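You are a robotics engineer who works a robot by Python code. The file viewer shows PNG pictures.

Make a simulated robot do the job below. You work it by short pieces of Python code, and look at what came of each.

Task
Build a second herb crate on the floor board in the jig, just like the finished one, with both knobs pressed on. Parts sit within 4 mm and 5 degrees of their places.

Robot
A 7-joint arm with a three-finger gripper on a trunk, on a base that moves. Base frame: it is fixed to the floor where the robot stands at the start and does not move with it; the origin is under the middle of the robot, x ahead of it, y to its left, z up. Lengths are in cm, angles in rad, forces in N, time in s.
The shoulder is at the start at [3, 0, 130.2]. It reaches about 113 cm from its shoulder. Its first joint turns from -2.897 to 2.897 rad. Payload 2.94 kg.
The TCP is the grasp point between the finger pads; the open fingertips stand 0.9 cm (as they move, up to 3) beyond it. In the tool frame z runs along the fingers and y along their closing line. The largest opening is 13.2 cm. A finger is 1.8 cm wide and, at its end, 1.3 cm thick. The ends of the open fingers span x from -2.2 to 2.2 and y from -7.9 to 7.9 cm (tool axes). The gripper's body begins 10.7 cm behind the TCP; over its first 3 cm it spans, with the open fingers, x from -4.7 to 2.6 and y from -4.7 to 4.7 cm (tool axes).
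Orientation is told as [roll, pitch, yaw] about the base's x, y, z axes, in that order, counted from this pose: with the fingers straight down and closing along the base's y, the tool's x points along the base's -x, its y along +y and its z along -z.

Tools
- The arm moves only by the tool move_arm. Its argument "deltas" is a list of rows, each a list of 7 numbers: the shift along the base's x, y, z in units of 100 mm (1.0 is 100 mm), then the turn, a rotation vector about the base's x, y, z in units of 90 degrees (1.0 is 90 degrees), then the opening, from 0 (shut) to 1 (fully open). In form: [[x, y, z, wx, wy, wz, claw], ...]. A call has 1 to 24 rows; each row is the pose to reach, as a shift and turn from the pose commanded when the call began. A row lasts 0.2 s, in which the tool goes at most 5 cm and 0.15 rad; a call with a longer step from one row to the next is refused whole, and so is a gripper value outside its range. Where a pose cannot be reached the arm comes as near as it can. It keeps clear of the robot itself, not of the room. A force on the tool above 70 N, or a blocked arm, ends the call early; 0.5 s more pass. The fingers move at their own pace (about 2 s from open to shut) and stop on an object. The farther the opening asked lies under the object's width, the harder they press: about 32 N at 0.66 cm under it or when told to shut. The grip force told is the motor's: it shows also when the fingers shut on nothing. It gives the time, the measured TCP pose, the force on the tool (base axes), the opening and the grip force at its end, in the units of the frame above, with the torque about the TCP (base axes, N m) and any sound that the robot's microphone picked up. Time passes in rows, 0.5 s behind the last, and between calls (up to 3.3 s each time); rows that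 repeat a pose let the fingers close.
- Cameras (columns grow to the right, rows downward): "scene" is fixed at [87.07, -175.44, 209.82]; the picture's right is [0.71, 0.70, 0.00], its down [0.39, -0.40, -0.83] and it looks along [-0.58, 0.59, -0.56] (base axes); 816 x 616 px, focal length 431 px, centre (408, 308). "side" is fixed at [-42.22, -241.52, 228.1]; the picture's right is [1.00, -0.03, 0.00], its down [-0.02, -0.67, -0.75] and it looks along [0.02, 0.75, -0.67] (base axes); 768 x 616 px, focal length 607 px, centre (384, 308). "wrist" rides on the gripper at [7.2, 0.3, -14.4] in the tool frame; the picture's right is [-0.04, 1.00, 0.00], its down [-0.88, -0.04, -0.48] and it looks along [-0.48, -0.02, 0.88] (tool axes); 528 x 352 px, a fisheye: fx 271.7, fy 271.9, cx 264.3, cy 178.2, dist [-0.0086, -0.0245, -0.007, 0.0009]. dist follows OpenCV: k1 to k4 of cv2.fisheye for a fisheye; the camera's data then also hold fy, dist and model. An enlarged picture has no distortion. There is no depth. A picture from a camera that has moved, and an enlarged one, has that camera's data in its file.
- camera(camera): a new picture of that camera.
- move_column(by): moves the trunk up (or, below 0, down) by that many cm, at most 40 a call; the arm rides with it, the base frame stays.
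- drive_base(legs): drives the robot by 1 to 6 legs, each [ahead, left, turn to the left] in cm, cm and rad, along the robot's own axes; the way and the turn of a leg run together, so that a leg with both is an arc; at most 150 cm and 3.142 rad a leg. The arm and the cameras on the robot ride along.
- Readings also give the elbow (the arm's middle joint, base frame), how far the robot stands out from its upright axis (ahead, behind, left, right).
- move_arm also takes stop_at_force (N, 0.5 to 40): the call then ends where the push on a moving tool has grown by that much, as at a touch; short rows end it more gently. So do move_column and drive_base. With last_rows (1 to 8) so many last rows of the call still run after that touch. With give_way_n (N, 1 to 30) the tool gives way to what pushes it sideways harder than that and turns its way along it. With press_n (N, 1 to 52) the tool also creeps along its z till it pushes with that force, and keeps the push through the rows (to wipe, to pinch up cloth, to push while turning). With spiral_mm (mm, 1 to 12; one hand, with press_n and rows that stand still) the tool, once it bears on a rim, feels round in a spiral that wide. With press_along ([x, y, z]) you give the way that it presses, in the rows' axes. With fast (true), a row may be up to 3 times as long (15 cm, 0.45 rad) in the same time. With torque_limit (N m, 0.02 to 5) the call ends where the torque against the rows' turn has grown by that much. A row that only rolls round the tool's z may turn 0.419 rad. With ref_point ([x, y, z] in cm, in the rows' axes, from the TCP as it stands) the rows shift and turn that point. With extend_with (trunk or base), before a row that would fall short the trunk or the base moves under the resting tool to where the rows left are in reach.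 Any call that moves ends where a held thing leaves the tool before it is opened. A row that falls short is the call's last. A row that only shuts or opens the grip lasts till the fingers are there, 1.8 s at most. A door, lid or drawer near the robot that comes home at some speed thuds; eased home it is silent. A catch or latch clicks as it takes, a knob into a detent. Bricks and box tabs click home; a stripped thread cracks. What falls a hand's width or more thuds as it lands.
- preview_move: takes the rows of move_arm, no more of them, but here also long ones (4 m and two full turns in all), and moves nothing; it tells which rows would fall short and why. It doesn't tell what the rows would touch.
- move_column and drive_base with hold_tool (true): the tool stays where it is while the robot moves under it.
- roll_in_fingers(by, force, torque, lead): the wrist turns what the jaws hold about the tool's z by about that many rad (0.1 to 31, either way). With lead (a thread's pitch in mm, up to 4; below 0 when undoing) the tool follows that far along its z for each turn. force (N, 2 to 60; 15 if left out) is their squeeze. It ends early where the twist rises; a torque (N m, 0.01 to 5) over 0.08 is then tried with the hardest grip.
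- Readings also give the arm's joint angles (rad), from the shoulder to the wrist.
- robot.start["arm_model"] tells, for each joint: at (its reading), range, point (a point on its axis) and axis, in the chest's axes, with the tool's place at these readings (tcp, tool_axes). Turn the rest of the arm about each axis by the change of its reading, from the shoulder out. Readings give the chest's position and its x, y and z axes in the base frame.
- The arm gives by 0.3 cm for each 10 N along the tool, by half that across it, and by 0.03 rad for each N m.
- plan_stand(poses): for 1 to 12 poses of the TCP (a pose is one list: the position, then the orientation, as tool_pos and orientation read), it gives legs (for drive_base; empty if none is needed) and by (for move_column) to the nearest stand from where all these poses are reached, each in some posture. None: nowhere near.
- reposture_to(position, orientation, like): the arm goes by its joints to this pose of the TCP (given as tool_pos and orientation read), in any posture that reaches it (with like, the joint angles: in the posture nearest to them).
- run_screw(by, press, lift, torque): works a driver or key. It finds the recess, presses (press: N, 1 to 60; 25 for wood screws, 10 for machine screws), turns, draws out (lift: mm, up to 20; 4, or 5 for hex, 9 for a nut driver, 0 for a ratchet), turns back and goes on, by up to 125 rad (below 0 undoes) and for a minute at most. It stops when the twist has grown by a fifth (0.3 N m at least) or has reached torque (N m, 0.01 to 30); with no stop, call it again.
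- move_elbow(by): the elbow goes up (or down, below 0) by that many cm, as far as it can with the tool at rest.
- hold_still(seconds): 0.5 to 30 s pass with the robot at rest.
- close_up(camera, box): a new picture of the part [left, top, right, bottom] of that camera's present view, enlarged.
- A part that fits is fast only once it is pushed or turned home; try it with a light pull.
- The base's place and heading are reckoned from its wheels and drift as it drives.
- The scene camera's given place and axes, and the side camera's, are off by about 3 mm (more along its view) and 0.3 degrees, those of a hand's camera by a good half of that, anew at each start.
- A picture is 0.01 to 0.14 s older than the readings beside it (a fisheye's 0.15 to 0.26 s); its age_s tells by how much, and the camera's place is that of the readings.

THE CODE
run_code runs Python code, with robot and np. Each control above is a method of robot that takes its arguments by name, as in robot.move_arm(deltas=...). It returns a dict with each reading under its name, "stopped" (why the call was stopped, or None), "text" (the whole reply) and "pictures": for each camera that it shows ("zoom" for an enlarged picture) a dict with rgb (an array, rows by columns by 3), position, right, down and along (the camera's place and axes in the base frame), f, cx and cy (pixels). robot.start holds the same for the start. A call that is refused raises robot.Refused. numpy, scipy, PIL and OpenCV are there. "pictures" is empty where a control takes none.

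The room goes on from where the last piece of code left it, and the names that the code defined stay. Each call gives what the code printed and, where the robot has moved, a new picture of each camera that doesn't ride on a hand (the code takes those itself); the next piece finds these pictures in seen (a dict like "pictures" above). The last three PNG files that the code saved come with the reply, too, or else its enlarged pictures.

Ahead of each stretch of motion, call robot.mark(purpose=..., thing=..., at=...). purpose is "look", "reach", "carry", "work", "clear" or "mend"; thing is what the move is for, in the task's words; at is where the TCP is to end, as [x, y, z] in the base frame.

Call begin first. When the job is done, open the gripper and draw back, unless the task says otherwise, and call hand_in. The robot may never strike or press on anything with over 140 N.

Request:
begin()

```text
The code runs in /workdir/runs/start0.
time_s: 0.0
tool_pos: [16.44, 47.08, 118.74]
orientation: [-0.002, 0.001, 0.0]
wrist_force: [0.5, 0.7, -0.3]
wrist_torque: [0.03, 0.01, -0.04]
grip_width: 13.19
finger_force: 0.0
joint angles: [-1.293, 0.063, 0.403, 1.848, 0.0, 0.824, 1.293]
elbow: [7.45, 14.71, 170.93]
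trunk travel left (down, up): [-36.6, 17.4]
robot x, y, heading: [0.23, 0.37, -0.003]
stands out: [27.0, 27.0, 55.9, 27.0]
chest position: [0.19, 0.47, 130.08]
chest axes: [[1.0, 0.0, -0.0015], [0.0, 1.0, -0.0042], [0.0015, 0.0042, 1.0]]
at 0 s; pictures: scene, side
```

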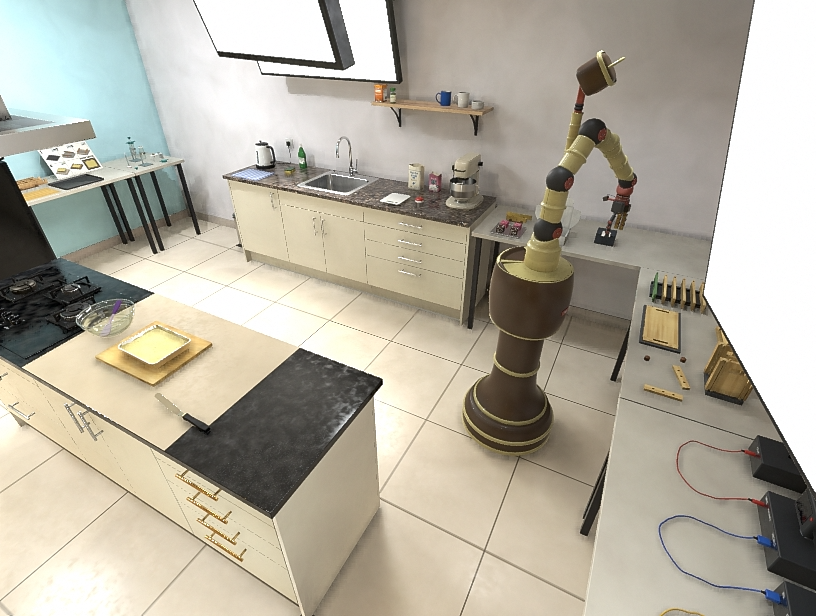

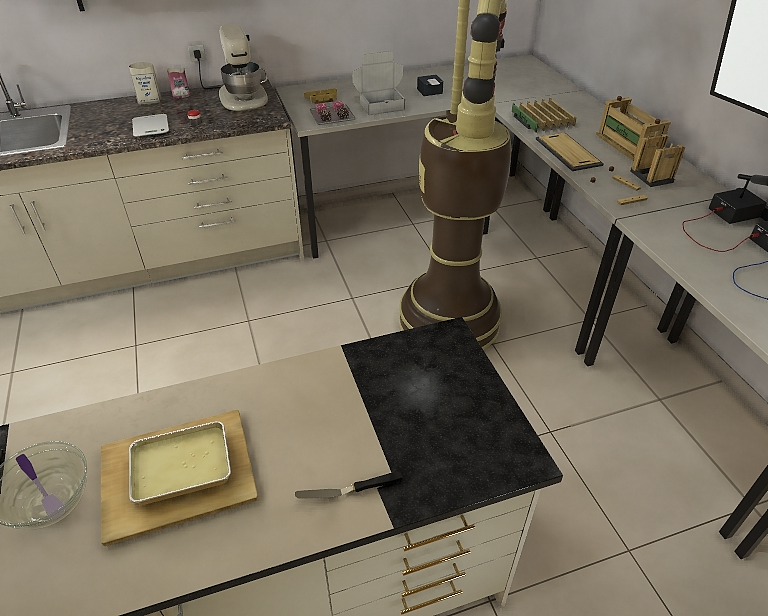

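```python
print(robot.start.keys())
print(robot.start['arm_model'])
from PIL import Image
def save(p,name): Image.fromarray(p['rgb']).save(name)
r=robot.close_up(camera='side',box=[500,80,700,220]); z=r['pictures']['zoom']; save(z,'a.png'); print(r['text']); print({k:v for k,v in z.items() if k!='rgb'}, z['rgb'].shape)
r=robot.close_up(camera='scene',box=[620,255,780,415]); z=r['pictures']['zoom']; save(z,'b.png'); print(r['text'])
r=robot.camera(camera='wrist'); z=r['pictures']['wrist']; save(z,'c.png'); print(r['text']); print({k:v for k,v in z.items() if k!='rgb'}, z['rgb'].shape)
```

```text
dict_keys(['stopped', 'text', 'time_s', 'tool_pos', 'orientation', 'wrist_force', 'wrist_torque', 'grip_width', 'finger_force', 'joint angles', 'elbow', 'trunk travel left (down, up)', 'robot x, y, heading', 'stands out', 'chest position', 'chest axes', 'pictures', 'arm_model'])
{'at': [-1.29329, 0.06283, 0.40317, 1.84848, 0.00052, 0.82432, 1.29311], 'range': [[-2.86234, 2.86234], [-1.46608, 2.05949], [-0.45379, 1.65806], [0.03491, 2.56563], [-2.86234, 2.86234], [-2.00713, 2.00713], [-3.00197, 3.00197]], 'point': [[2.84, -0.47, -17.69], [2.81, -0.54, 0.11], [3.16, 0.72, 22.43], [6.9, 13.87, 40.6], [10.35, 25.95, 34.78], [16.03, 45.91, 15.87], [16.05, 45.95, 8.87]], 'axis': [[0.0015, 0.0042, -1.0], [-0.9618, 0.2739, -0.0003], [-0.9618, 0.2739, -0.0003], [-0.9618, 0.2739, -0.0003], [0.2026, 0.7107, -0.6737], [-0.9617, 0.2742, 0.0001], [0.0019, 0.0071, -1.0]], 'slides': [False, False, False, False, False, False, False], 'tcp': [16.08, 46.1, -10.93], 'tool_axes': [[-1.0, 0.0, -0.0019], [0.0, 1.0, 0.0071], [0.0019, 0.0071, -1.0]]}
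3.84 times; it has an f, cx and cy of its own
{'position': array([ -42.22, -241.52,  228.1 ]), 'right': array([ 0.9996, -0.0272,  0.    ]), 'down': array([-0.0181, -0.6657, -0.746 ]), 'along': array([ 0.0203,  0.7458, -0.6659]), 'f': 2330.3, 'cx': -445.4, 'cy': 914.7, 'age_s': 0.104} (616, 768, 3)
3.85 times; it has an f, cx and cy of its own
taken
{'position': array([  9.08,  47.53, 133.13]), 'right': array([ 0.0424,  0.9991, -0.002 ]), 'down': array([ 0.8789, -0.0363,  0.4758]), 'along': array([ 0.4753, -0.0219, -0.8796]), 'f': 271.7, 'cx': 264.3, 'cy': 178.2, 'fy': 271.9, 'dist': array([-0.0086, -0.0245, -0.007 ,  0.0009]), 'model': 'fisheye', 'age_s': 0.251} (352, 528, 3)
at 0 s; pictures: a.png, b.png, c.png
```

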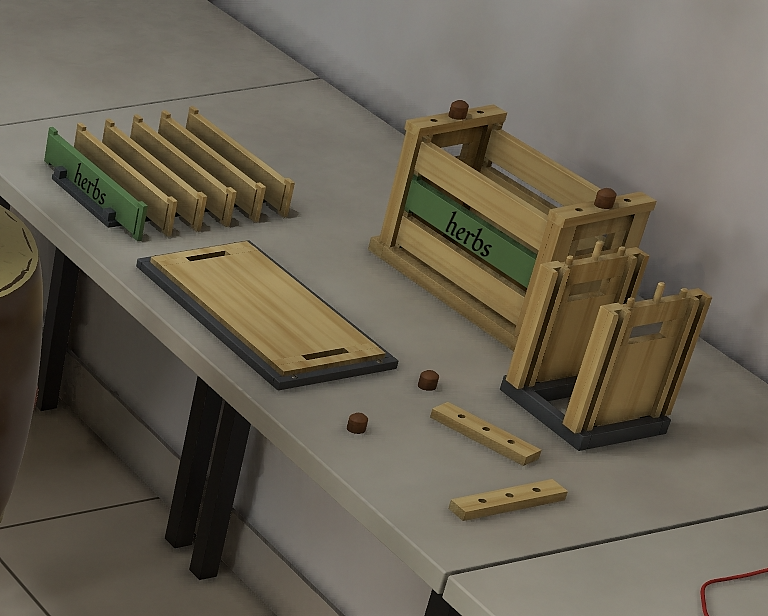

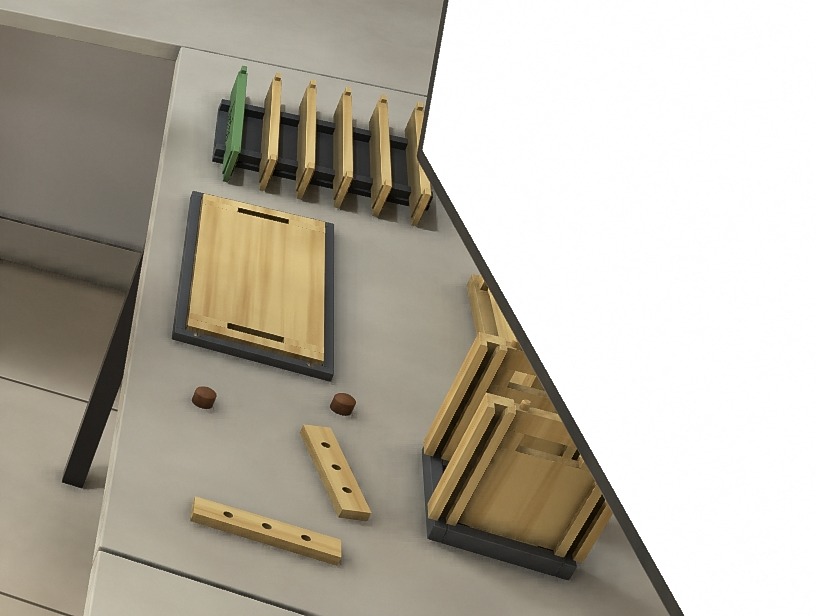

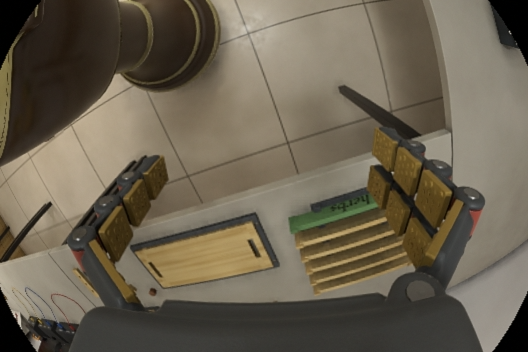

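```python
Z={}
def zoom(name,cam,box):
    r=robot.close_up(camera=cam,box=box); z=r['pictures']['zoom']; Z[name]=z; save(z,name+'.png'); return z
zoom('s_model','side',[590,88,690,168])
zoom('s_ends','side',[615,130,695,200])
zoom('s_slats','side',[500,85,590,150])
```

```text
at 0 s; pictures: s_model.png, s_ends.png, s_slats.png
```

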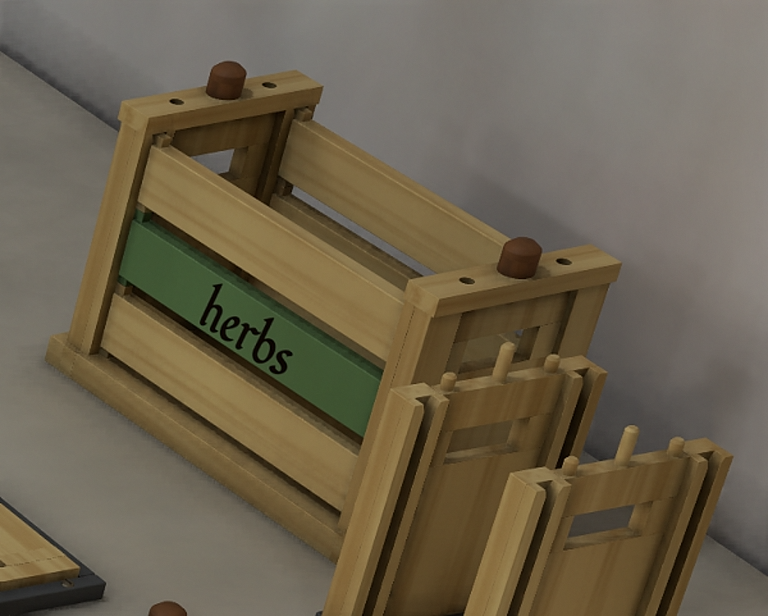

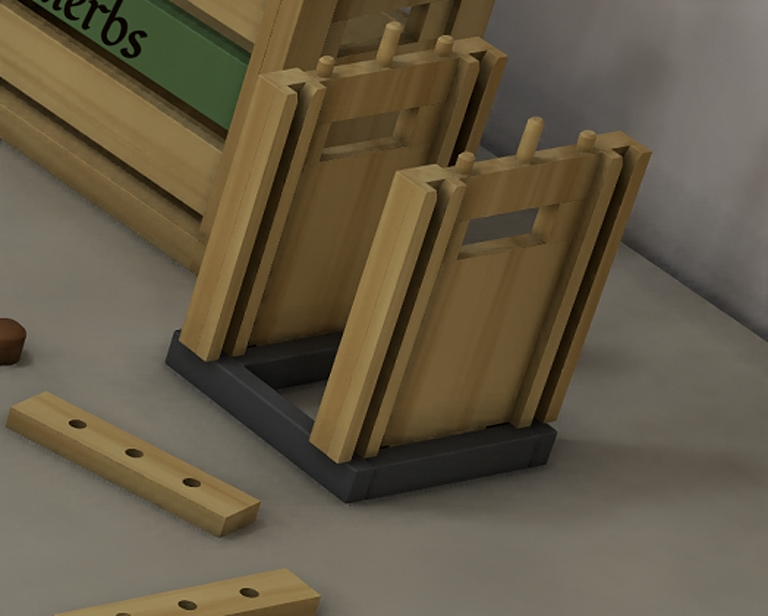

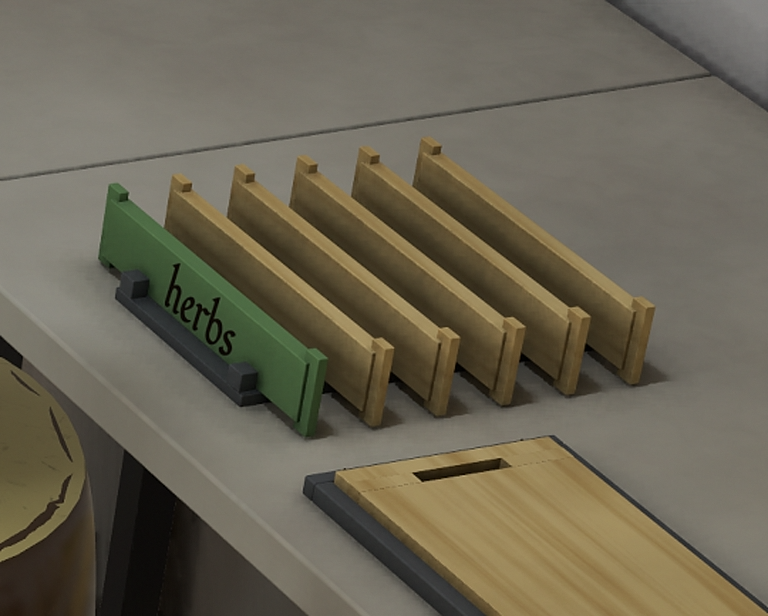

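```python
zoom('c_ends','scene',[690,320,770,410])
zoom('c_slats','scene',[640,262,715,320])
zoom('c_board','scene',[625,298,705,368])
```

```text
at 0 s; pictures: c_ends.png, c_slats.png, c_board.png
```

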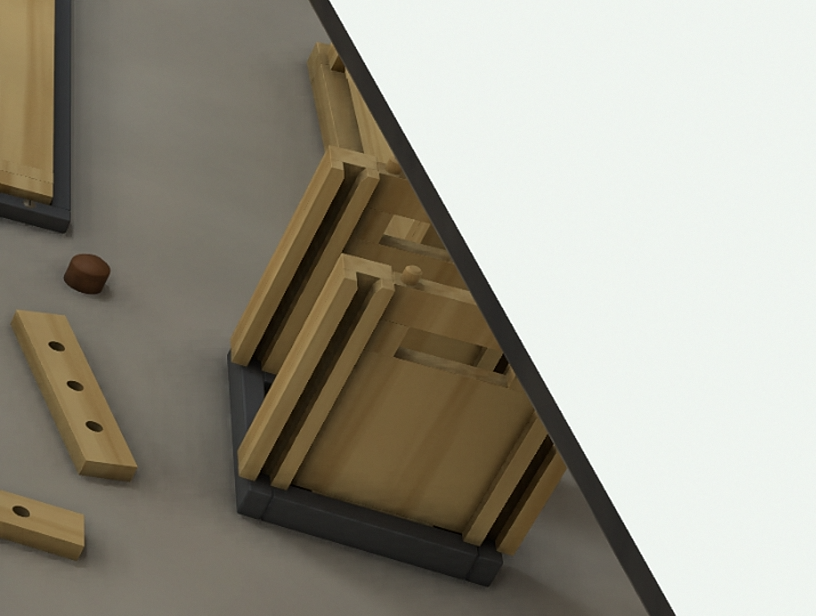

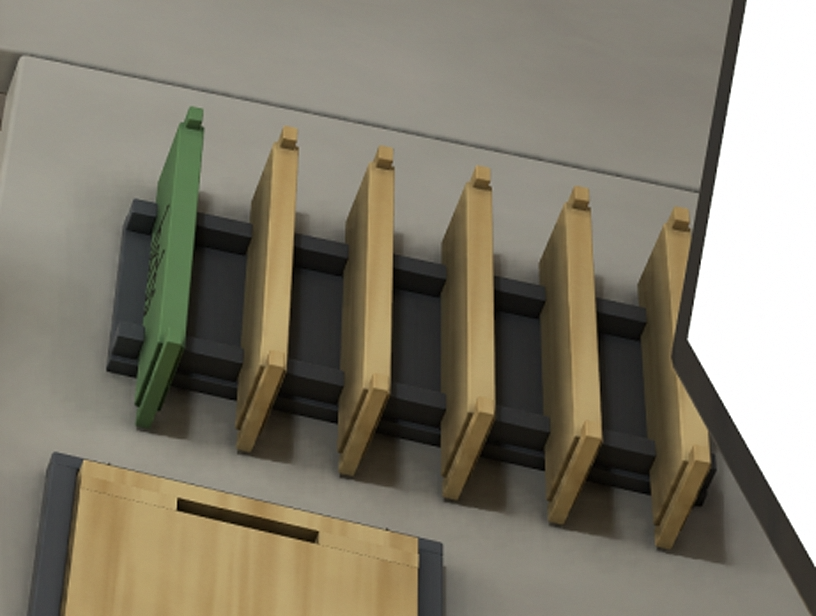

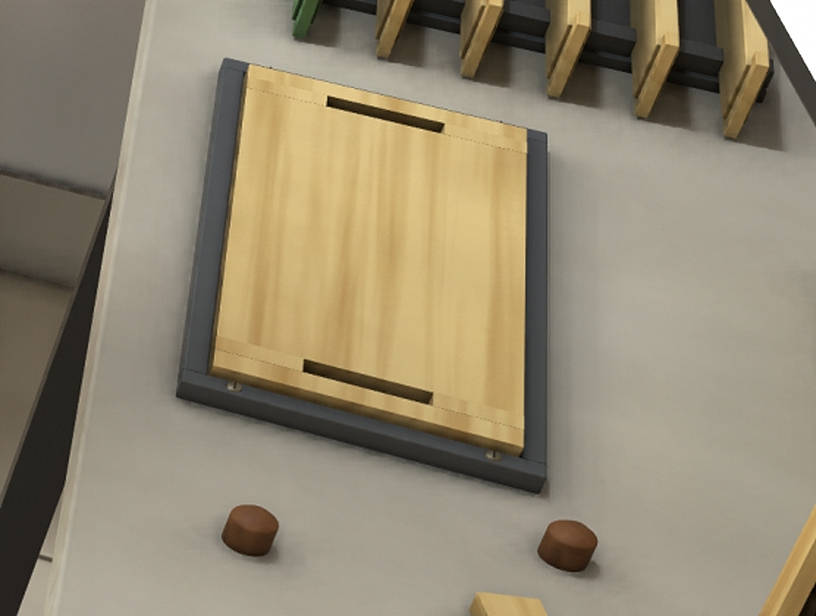

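```python
import cv2
def ray(p,u,v):
    if p.get('model')=='fisheye':
        K=np.array([[p['f'],0,p['cx']],[0,p['fy'],p['cy']],[0,0,1.]])
        xy=cv2.fisheye.undistortPoints(np.array([[[u,v]]],float),K,np.array(p['dist'],float))[0,0]
    else: xy=((u-p['cx'])/p['f'],(v-p['cy'])/p.get('fy',p['f']))
    d=xy[0]*np.array(p['right'])+xy[1]*np.array(p['down'])+np.array(p['along'])
    return np.array(p['position'],float),d/np.linalg.norm(d)
def proj(p,X):
    X=np.atleast_2d(np.array(X,float))-p['position']
    c=np.stack([X@p['right'],X@p['down'],X@p['along']],1)
    if p.get('model')=='fisheye':
        r=np.hypot(c[:,0],c[:,1]); th=np.arctan2(r,c[:,2]); k=p['dist']
        td=th*(1+k[0]*th**2+k[1]*th**4+k[2]*th**6+k[3]*th**8)
        return np.stack([p['f']*td*c[:,0]/r+p['cx'],p['fy']*td*c[:,1]/r+p['cy']],1)
    return np.stack([p['f']*c[:,0]/c[:,2]+p['cx'],p.get('fy',p['f'])*c[:,1]/c[:,2]+p['cy']],1)
def tri(*obs):
    A=np.zeros((3,3));b=np.zeros(3);R=[]
    for p,u,v in obs:
        o,d=ray(p,u,v);M=np.eye(3)-np.outer(d,d);A+=M;b+=M@o;R.append((o,M))
    X=np.linalg.solve(A,b)
    return X.round(2),[round(float(np.linalg.norm(M@(X-o))),2) for o,M in R]
def onz(p,u,v,z):
    o,d=ray(p,u,v); return (o+d*(z-o[2])/d[2]).round(2)
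zoom('s_board','side',[530,130,620,200])
zoom('s_bars','side',[580,160,660,215])
zoom('c_bars','scene',[635,345,705,410])
```

```text
at 0 s; pictures: s_board.png, s_bars.png, c_bars.png
```

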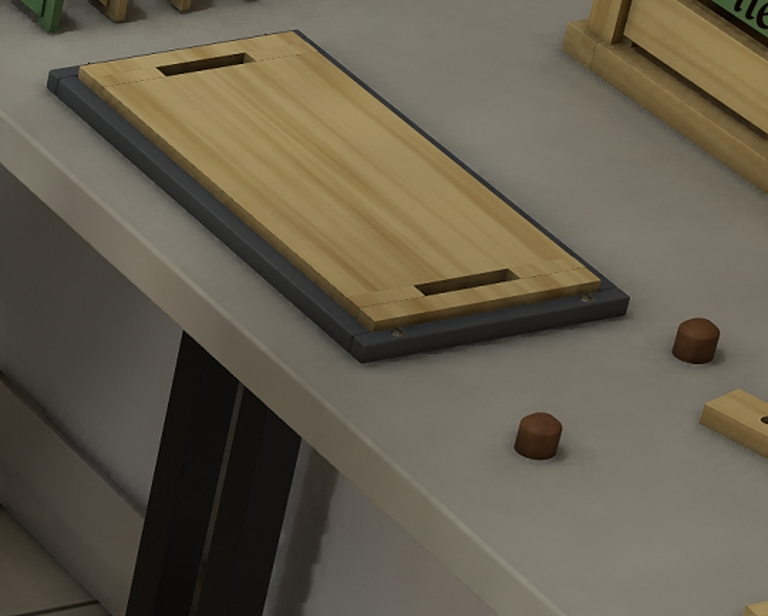

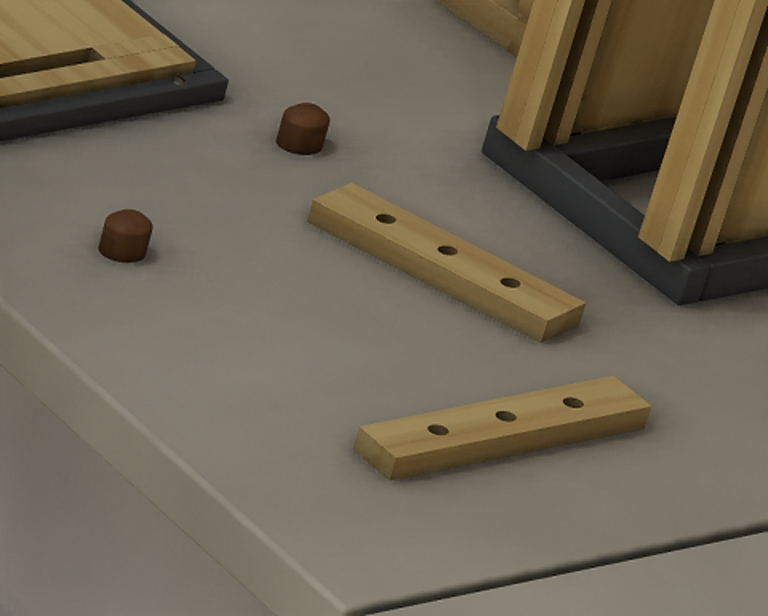

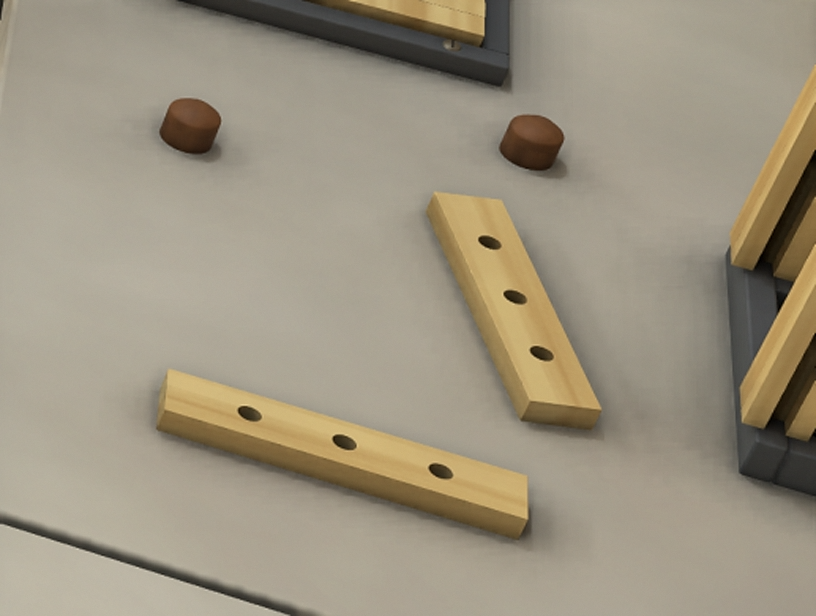

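```python
sb,cb=Z['s_board'],Z['c_board']
P={}
def T(n,*o):
    X,e=tri(*o);P[n]=(X,o);print(n,X,e)
T('board FL',(sb,80,66),(cb,248,64))
T('board FR',(sb,293,31),(cb,527,129))
T('board NL',(sb,374,321),(cb,212,366))
T('board NR',(sb,601,280),(cb,524,446))
T('slotF a',(sb,157,67),(cb,328,96))
T('slotF b',(sb,246,52),(cb,444,123))
T('slotN a',(sb,414,285),(cb,304,358))
T('slotN b',(sb,508,268),(cb,433,392))
T('slotN c',(sb,520,279),(cb,432,405))
T('slotN d',(sb,425,296),(cb,302,371))
s,c=Z['s_bars'],Z['c_bars']
T('barA h1',(s,385.5,218.5),(c,489.5,242.5))
T('barA h2',(s,447.5,250),(c,515,297))
T('barA h3',(s,510,283),(c,541.5,353))
T('barB h1',(s,437.5,430),(c,249.5,413))
T('barB h2',(s,505.5,416),(c,344,442))
T('barB h3',(s,573,402.5),(c,440.5,471))
T('barB c1',(s,360,428),(c,169,369))
T('barB c2',(s,395,459),(c,163,411))
T('barB c3',(s,651,406),(c,527,519))
T('barB c4',(s,614,376),(c,528,477))
T('barB c2 bot',(s,391,479),(c,157,429))
T('barA c1',(s,312,200),(c,435,192))
T('barA c2',(s,351,183),(c,501,200))
T('barA c3',(s,586,304),(c,601,409))
T('barA c4',(s,547,321),(c,530,401))
T('knob1 top',(s,128,218),(c,193,110))
T('knob2 top',(s,305,111),(c,534,127))
s,c=Z['s_ends'],Z['c_ends']
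T('endN post TL back',(s,397,171),(c,341,254))
T('endN peg1 top',(s,466,156),(c,412,270))
T('endF post TL back',(s,260,74),(c,331,146))
T('endN bottom front left',(s,340,462),(c,243,478))
T('rack corner bottom',(s,347,502),(c,238,513))
s,c=Z['s_slats'],Z['c_slats']
for i,(a,b) in enumerate(zip([(118,187),(181,179),(244,169),(307,160),(369,151),(430,142)],[(196,112),(290,132),(386,152),(483,172),(582,192),(681,213)])): T('slat far nub %d'%i,(s,*a),(c,*b))
for i,(a,b) in enumerate(zip([(316,353),(382,343),(448,333),(514,322),(579,312),(644,302)],[(175,337),(276,358),(379,382),(484,405),(591,429),(699,453)])): T('slat near nub %d'%i,(s,*a),(c,*b))
```

```text
board FL [44.28 43.13 87.89] [0.35, 0.35]
board FR [58.11 47.5  87.81] [0.36, 0.36]
board NL [53.7  12.03 87.95] [0.34, 0.34]
board NR [67.49 16.26 87.99] [0.32, 0.32]
slotF a [48.83 42.91 87.88] [0.35, 0.35]
slotF b [54.56 44.64 87.91] [0.36, 0.36]
slotN a [56.91 15.88 88.06] [0.31, 0.31]
slotN b [62.68 17.69 88.01] [0.33, 0.33]
slotN c [63.02 16.5  88.  ] [0.31, 0.31]
slotN d [57.23 14.73 88.  ] [0.3, 0.3]
barA h1 [72.35  1.53 87.5 ] [0.33, 0.33]
barA h2 [74.31 -1.54 87.55] [0.34, 0.34]
barA h3 [76.27 -4.56 87.54] [0.31, 0.31]
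barB h1 [ 68.69 -17.25  87.58] [0.27, 0.27]
barB h2 [ 72.12 -16.25  87.61] [0.3, 0.3]
barB h3 [ 75.56 -15.21  87.62] [0.31, 0.31]
barB c1 [ 65.28 -16.89  87.54] [0.25, 0.25]
barB c2 [ 66.03 -19.57  87.52] [0.3, 0.3]
barB c3 [ 78.99 -15.63  87.62] [0.32, 0.32]
barB c4 [ 78.24 -12.95  87.57] [0.32, 0.32]
barB c2 bot [ 66.09 -19.62  86.53] [0.28, 0.28]
barA c1 [69.48  3.57 87.4 ] [0.32, 0.32]
barA c2 [71.78  4.97 87.48] [0.33, 0.33]
barA c3 [79.15 -6.55 87.57] [0.29, 0.29]
barA c4 [76.85 -8.   87.52] [0.33, 0.33]
knob1 top [59.71  0.94 88.03] [0.36, 0.36]
knob2 top [71.25 10.84 88.  ] [0.43, 0.43]
endN post TL back [ 83.    -1.99 103.38] [0.37, 0.37]
endN peg1 top [ 86.17  -2.07 104.17] [0.38, 0.38]
endF post TL back [ 79.93   8.81 103.26] [0.38, 0.38]
endN bottom front left [83.85 -4.14 88.32] [0.38, 0.38]
rack corner bottom [84.43 -5.01 86.52] [0.36, 0.36]
slat far nub 0 [37.1  76.62 91.07] [0.35, 0.35]
slat far nub 1 [41.4  77.95 90.99] [0.34, 0.34]
slat far nub 2 [45.73 79.29 91.  ] [0.37, 0.37]
slat far nub 3 [50.05 80.52 91.02] [0.37, 0.37]
slat far nub 4 [54.37 81.89 91.  ] [0.36, 0.36]
slat far nub 5 [58.65 83.22 90.97] [0.38, 0.38]
slat near nub 0 [44.51 52.18 91.05] [0.41, 0.41]
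slat near nub 1 [48.77 53.4  91.12] [0.37, 0.37]
slat near nub 2 [53.08 54.64 91.11] [0.38, 0.38]
slat near nub 3 [57.38 55.84 91.19] [0.4, 0.4]
slat near nub 4 [61.69 57.15 91.18] [0.4, 0.4]
slat near nub 5 [65.99 58.33 91.24] [0.4, 0.4]
at 0 s; pictures: none, as the robot has not moved
```

```python
S,C=robot.start['pictures']['side'],robot.start['pictures']['scene']
print('cabinet corner',tri((S,711,93),(C,704,295)))
print('table corner near',tri((S,615,220),(C,645,398)), onz(S,615,220,86.4), onz(C,620,398,86.4))
print('table corner far',onz(Z['c_slats'],22,57,86.4))
print('edge',onz(Z['s_bars'],0,300,86.4),onz(Z['s_bars'],345,608,86.4))
print('other table edge',onz(S,298,132,86.4),onz(S,420,114,86.4))
th=np.radians(17.0); U=np.array([np.cos(th),np.sin(th),0]); V=np.array([-np.sin(th),np.cos(th),0])
for n,(X,o) in P.items(): print(n, round(X@U,2), round(X@V,2), X[2])
poses=[[89.6,-1,103,0,0,th],[89.6,-1,118,0,0,th],[62.3,70.8,91,0,0,th+np.pi/2],[62.3,70.8,112,0,0,th+np.pi/2],[72.1,-16.3,89,0,0,th],[50.7,28,92,0,0,th+np.pi/2],[50.7,28,114,0,0,th+np.pi/2],[60,16,104,0,0,th],[60,16,118,0,0,th],[51.7,43.8,104,0,0,th]]
print(robot.plan_stand(poses=poses)['text'])
zoom('w0_slats','wrist',[280,180,420,300])
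zoom('w0_fing','wrist',[340,110,500,310])
zoom('c_hand','scene',[590,170,660,245])
```

```text
cabinet corner (array([ 73.95, -42.95, 145.36]), [0.25, 0.25])
table corner near (array([ 67.17, -14.75,  77.47]), [1.18, 1.18]) [ 60.27 -30.14  86.4 ] [ 61.2  -30.77  86.4 ]
table corner far [26.02 85.46 86.4 ]
edge [52.87 -2.92 86.4 ] [ 60.96 -29.22  86.4 ]
other table edge [-78.81  55.62  86.4 ] [-13.92  75.73  86.4 ]
board FL 54.96 28.3 87.89
board FR 69.46 28.43 87.81
board NL 54.87 -4.2 87.95
board NR 69.29 -4.18 87.99
slotF a 59.24 26.76 87.88
slotF b 65.23 26.74 87.91
slotN a 59.07 -1.45 88.06
slotN b 65.11 -1.41 88.01
slotN c 65.09 -2.65 88.0
slotN d 59.04 -2.65 88.0
barA h1 69.64 -19.69 87.5
barA h2 70.61 -23.2 87.55
barA h3 71.6 -26.66 87.54
barB h1 60.65 -36.58 87.58
barB h2 64.22 -36.63 87.61
barB h3 67.81 -36.64 87.62
barB c1 57.49 -35.24 87.54
barB c2 57.42 -38.02 87.52
barB c3 70.97 -38.04 87.62
barB c4 71.04 -35.26 87.57
barB c2 bot 57.47 -38.09 86.53
barA c1 67.49 -16.9 87.4
barA c2 70.1 -16.23 87.48
barA c3 73.78 -29.41 87.57
barA c4 71.15 -30.12 87.52
knob1 top 57.38 -16.56 88.03
knob2 top 71.31 -10.47 88.0
endN post TL back 78.79 -26.17 103.38
endN peg1 top 81.8 -27.17 104.17
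endF post TL back 79.01 -14.94 103.26
endN bottom front left 78.98 -28.47 88.32
rack corner bottom 79.28 -29.48 86.52
slat far nub 0 57.88 62.43 91.07
slat far nub 1 62.38 62.44 90.99
slat far nub 2 66.91 62.46 91.0
slat far nub 3 71.4 62.37 91.02
slat far nub 4 75.94 62.42 91.0
slat far nub 5 80.42 62.44 90.97
slat near nub 0 57.82 36.89 91.05
slat near nub 1 62.25 36.81 91.12
slat near nub 2 66.74 36.73 91.11
slat near nub 3 71.2 36.62 91.19
slat near nub 4 75.7 36.62 91.18
slat near nub 5 80.16 36.49 91.24
legs: [[22.5, 15.0, 0.0]]
by: 0.0
at 0 s; pictures: scene, side, w0_slats.png, w0_fing.png, c_hand.png
```

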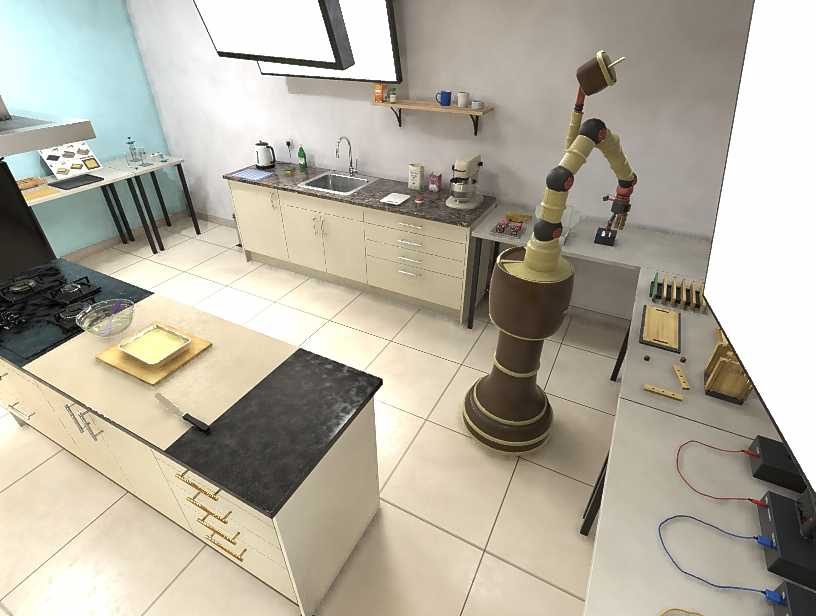

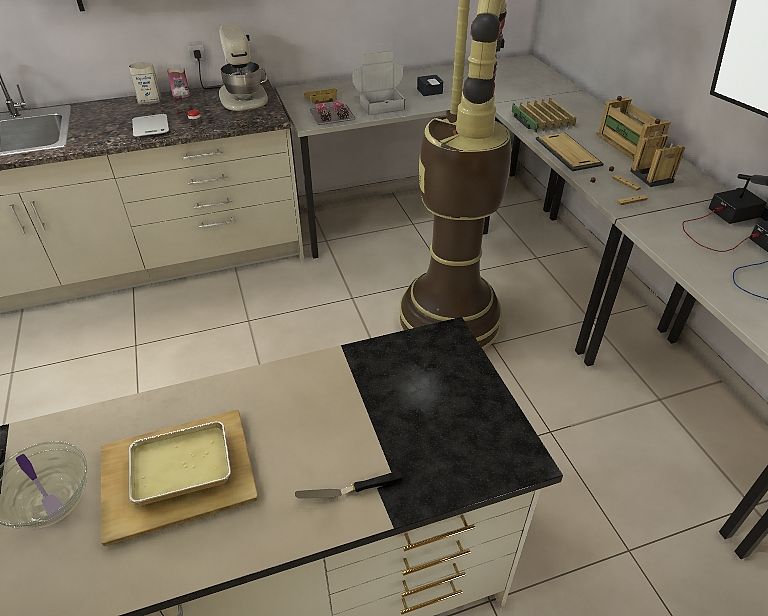

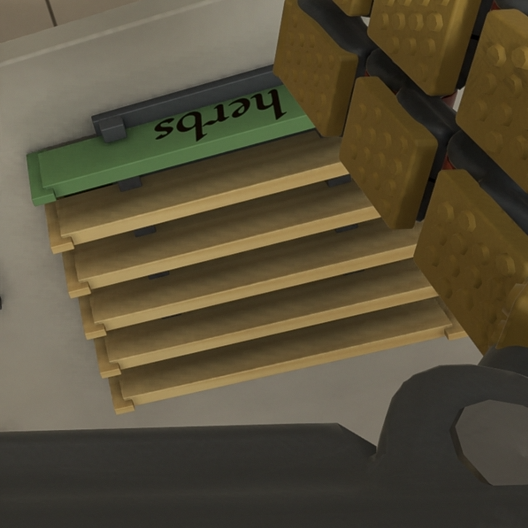

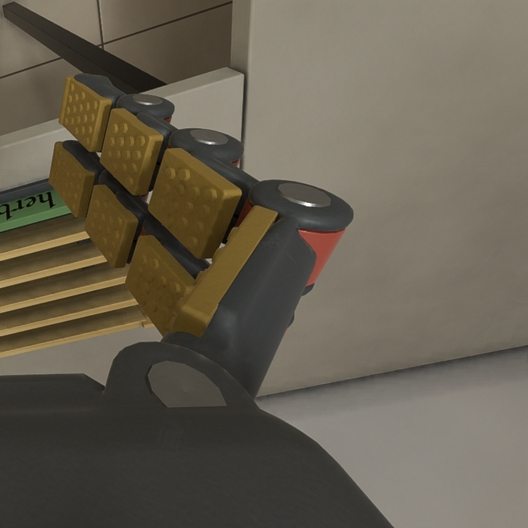

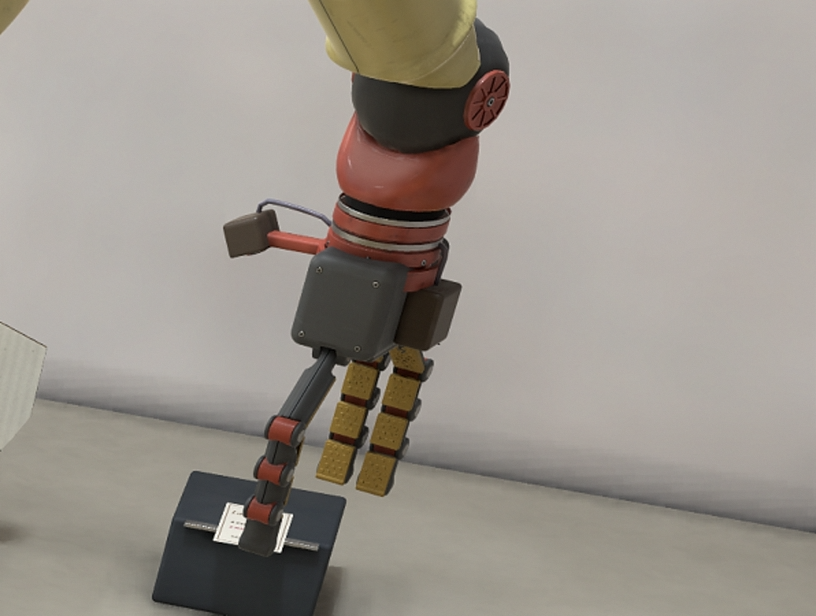

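```python
from scipy.spatial.transform import Rotation as Rot
from scipy.optimize import least_squares
AM=robot.start['arm_model']
R0=np.diag([-1.,1,-1])
def Rof(o): return Rot.from_euler('xyz',o).as_matrix()@R0
def fk(q):
    R=np.eye(3);t=np.zeros(3);pts=[]
    for i in range(7):
        a=np.array(AM['axis'][i]);a/=np.linalg.norm(a);p=np.array(AM['point'][i])
        pts.append(R@p+t)
        Ri=Rot.from_rotvec(a*(q[i]-AM['at'][i])).as_matrix()
        t=t+R@(p-Ri@p);R=R@Ri
    return R@np.array(AM['tcp'])+t, R@np.array(AM['tool_axes']).T,np.array(pts)
p0=np.array(robot.start['tool_pos'])
for d in [60,66,70,74,78,82]:
  for z in [89,118]:
    tgt=np.array([3+d*np.cos(0.9),d*np.sin(0.9),z])
    r=robot.preview_move(deltas=[list((tgt-p0)/10)+[0,0,0.2,1]])
    print(d,z,r['text'][:300].replace('\n',' | '))
```

```text
60 89 every row is in reach
60 118 every row is in reach
66 89 every row is in reach
66 118 every row is in reach
70 89 every row is in reach
70 118 every row is in reach
74 89 every row is in reach
74 118 every row is in reach
78 89 every row is in reach
78 118 every row is in reach
82 89 every row is in reach
82 118 every row is in reach
at 0 s; pictures: scene, side
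```

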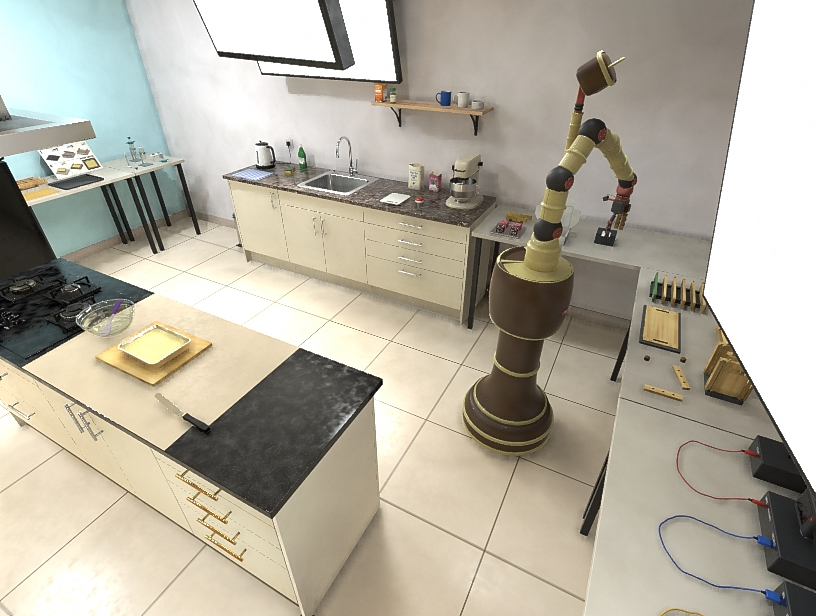

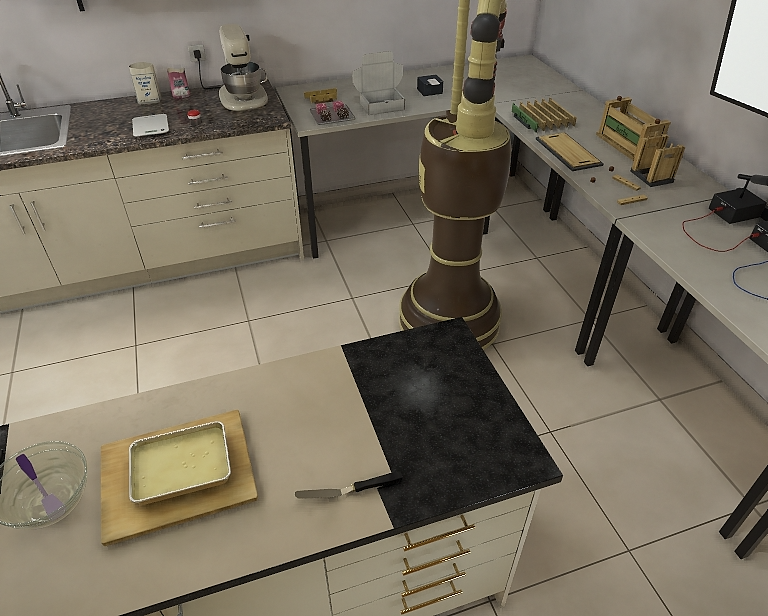

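```python
def W(u,v,z): return u*U+v*V+np.array([0,0,z])
def L(X): X=np.asarray(X,float); return np.stack([X@U,X@V,X[...,2]],-1)
ST={}
def show(r):
    ST['r']=r
    o=np.array(r['orientation']); F=np.array(r['wrist_force'])
    print('t',r['time_s'],'uvz',L(r['tool_pos']).round(2),'rp',o[:2],'yaw_rel',round(np.degrees(o[2]-th),2),'Fuvz',L(F).round(1),'Tuvz',L(r['wrist_torque']).round(2),'grip',r['grip_width'],r['finger_force'],'stopped',r['stopped'])
    for l in r['text'].split('\n'):
        if not any(l.startswith(k) for k in ['time_s','tool_pos','orientation','wrist_force','wrist_torque','grip_width','finger_force','joint angles','elbow','trunk travel','robot x','stands out','chest']): print('   >',l)
    return r
robot.mark(purpose='reach',thing='the crate parts on the table',at=[29.3,59.2,118.7])
r=show(robot.drive_base(legs=[[12.8,12.0,0]])); print(r['text']); print(r['pictures'].keys())
def wpic(name):
    z=robot.camera(camera='wrist')['pictures']['wrist']; z['rd']={k:ST['r'][k] for k in ['tool_pos','orientation','joint angles','grip_width','chest position','chest axes']}; Z[name]=z
    Image.fromarray(z['rgb']).resize((1056,704),Image.LANCZOS).save(name+'.png'); return z
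wpic('w1')
```

```text
t 2.0 uvz [ 45.46  48.03 118.39] rp [-0.006  0.004] yaw_rel -17.17 Fuvz [-0.2 -0.7 -0.6] Tuvz [-0.04  0.04  0.03] grip 13.19 0.0 stopped None
time_s: 2.0
tool_pos: [29.43, 59.22, 118.39]
orientation: [-0.006, 0.004, -0.003]
wrist_force: [0.0, -0.7, -0.6]
wrist_torque: [-0.05, 0.03, 0.03]
grip_width: 13.19
finger_force: 0.0
joint angles: [-1.292, 0.066, 0.403, 1.847, 0.002, 0.827, 1.292]
elbow: [20.36, 26.69, 170.53]
trunk travel left (down, up): [-36.6, 17.4]
robot x, y, heading: [12.8, 11.84, -0.0]
stands out: [27.0, 27.9, 56.1, 27.0]
chest position: [13.29, 12.76, 130.2]
chest axes: [[1.0, -0.0012, -0.0022], [0.0011, 1.0, -0.005], [0.0022, 0.005, 1.0]]
dict_keys([])
at 2 s; pictures: scene, side, w1.png
```

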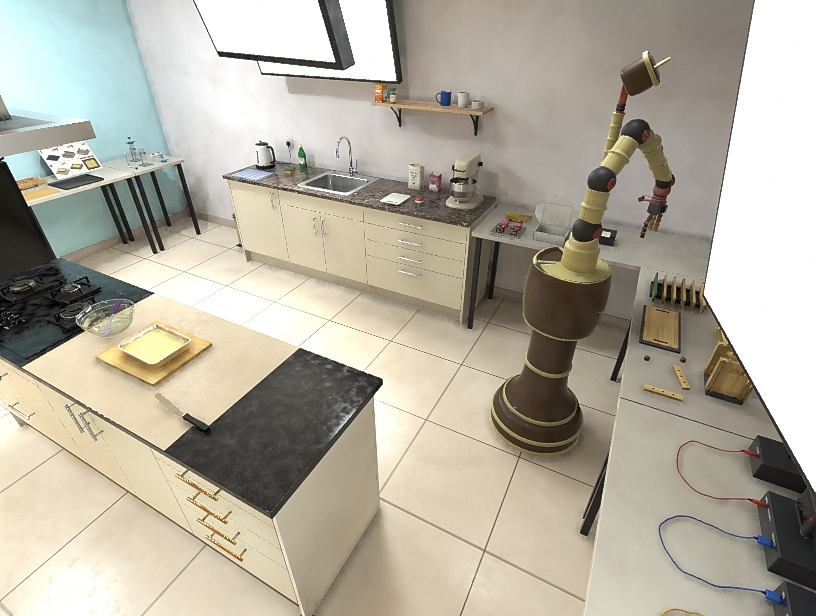

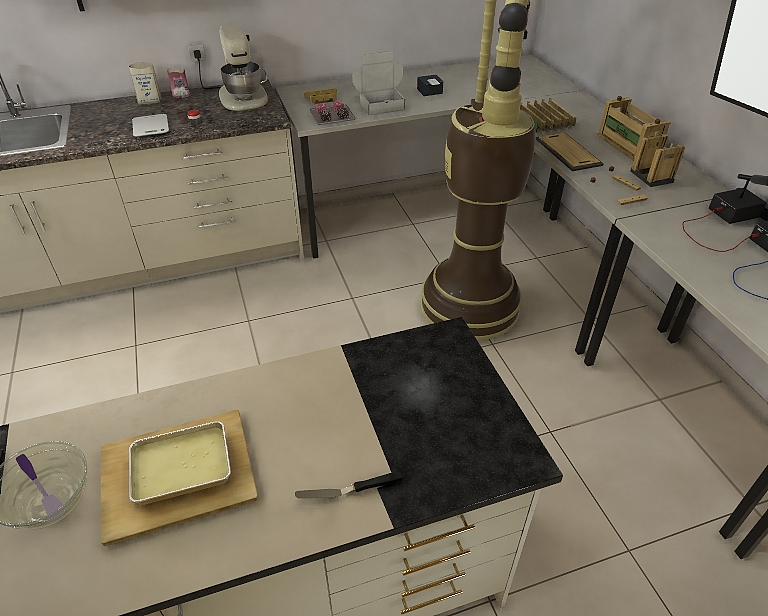

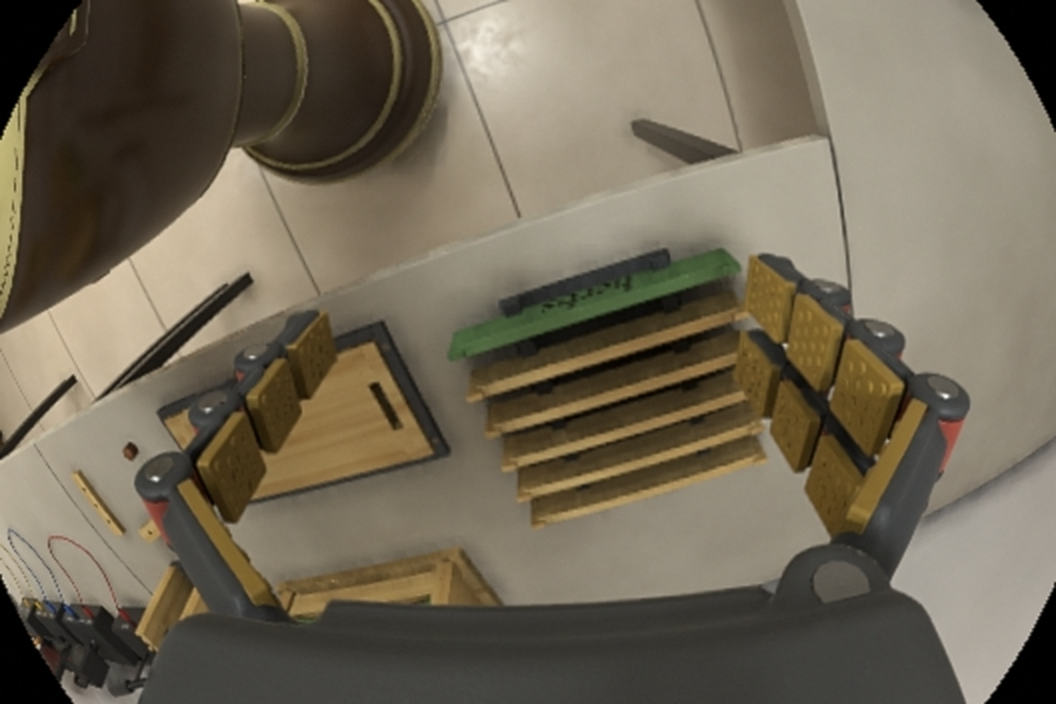

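```python
w=wpic('w1'); print({k:v for k,v in w.items() if k not in('rgb',)})
def wz(name,uvz,half=35,base=None):
    b=base or robot.camera(camera='wrist')['pictures']['wrist']
    c=proj(b,W(*uvz))[0]
    l=int(round(np.clip(c[0]-half,0,528-2*half)));t=int(round(np.clip(c[1]-half,0,352-2*half)))
    z=robot.close_up(camera='wrist',box=[l,t,l+2*half,t+2*half])['pictures']['zoom']
    z['base']={k:v for k,v in b.items() if k!='rgb'}; Z[name]=z
    return z
def sheet(names,fn,scale=1.5,cols=2):
    ims=[np.array(Image.fromarray(Z[n]['rgb'] if isinstance(n,str) else n).resize((int(528*scale),int(528*scale)),Image.LANCZOS)) for n in names]
    while len(ims)%cols: ims.append(np.zeros_like(ims[0]))
    Image.fromarray(np.vstack([np.hstack(ims[i:i+cols]) for i in range(0,len(ims),cols)])).save(fn)
z=wz('w1_a',(62,38,90),30); print({k:v for k,v in z.items() if k not in('rgb','base')},z['rgb'].shape)
wz('w1_b',(62,61,90),30); wz('w1_c',(76,38,90),30); wz('w1_d',(76,61,90),30); wz('w1_e',(62,26,88),38)
sheet(['w1_a','w1_b'],'a.png');sheet(['w1_c','w1_d'],'b.png');sheet(['w1_e'],'c.png',cols=1)
```

```text
{'position': array([ 22.43,  59.7 , 133.02]), 'right': array([ 0.0466,  0.9989, -0.0053]), 'down': array([ 0.8804, -0.0386,  0.4725]), 'along': array([ 0.4718, -0.0268, -0.8813]), 'f': 271.7, 'cx': 264.3, 'cy': 178.2, 'fy': 271.9, 'dist': array([-0.0086, -0.0245, -0.007 ,  0.0009]), 'model': 'fisheye', 'age_s': 0.238, 'rd': {'tool_pos': [29.43, 59.22, 118.39], 'orientation': [-0.006, 0.004, -0.003], 'joint angles': [-1.292, 0.066, 0.403, 1.847, 0.002, 0.827, 1.292], 'grip_width': 13.19, 'chest position': [13.29, 12.76, 130.2], 'chest axes': [[1.0, -0.0012, -0.0022], [0.0011, 1.0, -0.005], [0.0022, 0.005, 1.0]]}}
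{'position': array([ 22.43,  59.7 , 133.02]), 'right': array([ 0.0466,  0.9989, -0.0053]), 'down': array([ 0.8804, -0.0386,  0.4725]), 'along': array([ 0.4718, -0.0268, -0.8813]), 'f': 1969.7, 'cx': 414.3, 'cy': 161.2, 'age_s': 0.238} (528, 528, 3)
at 2 s; pictures: a.png, b.png, c.png
```

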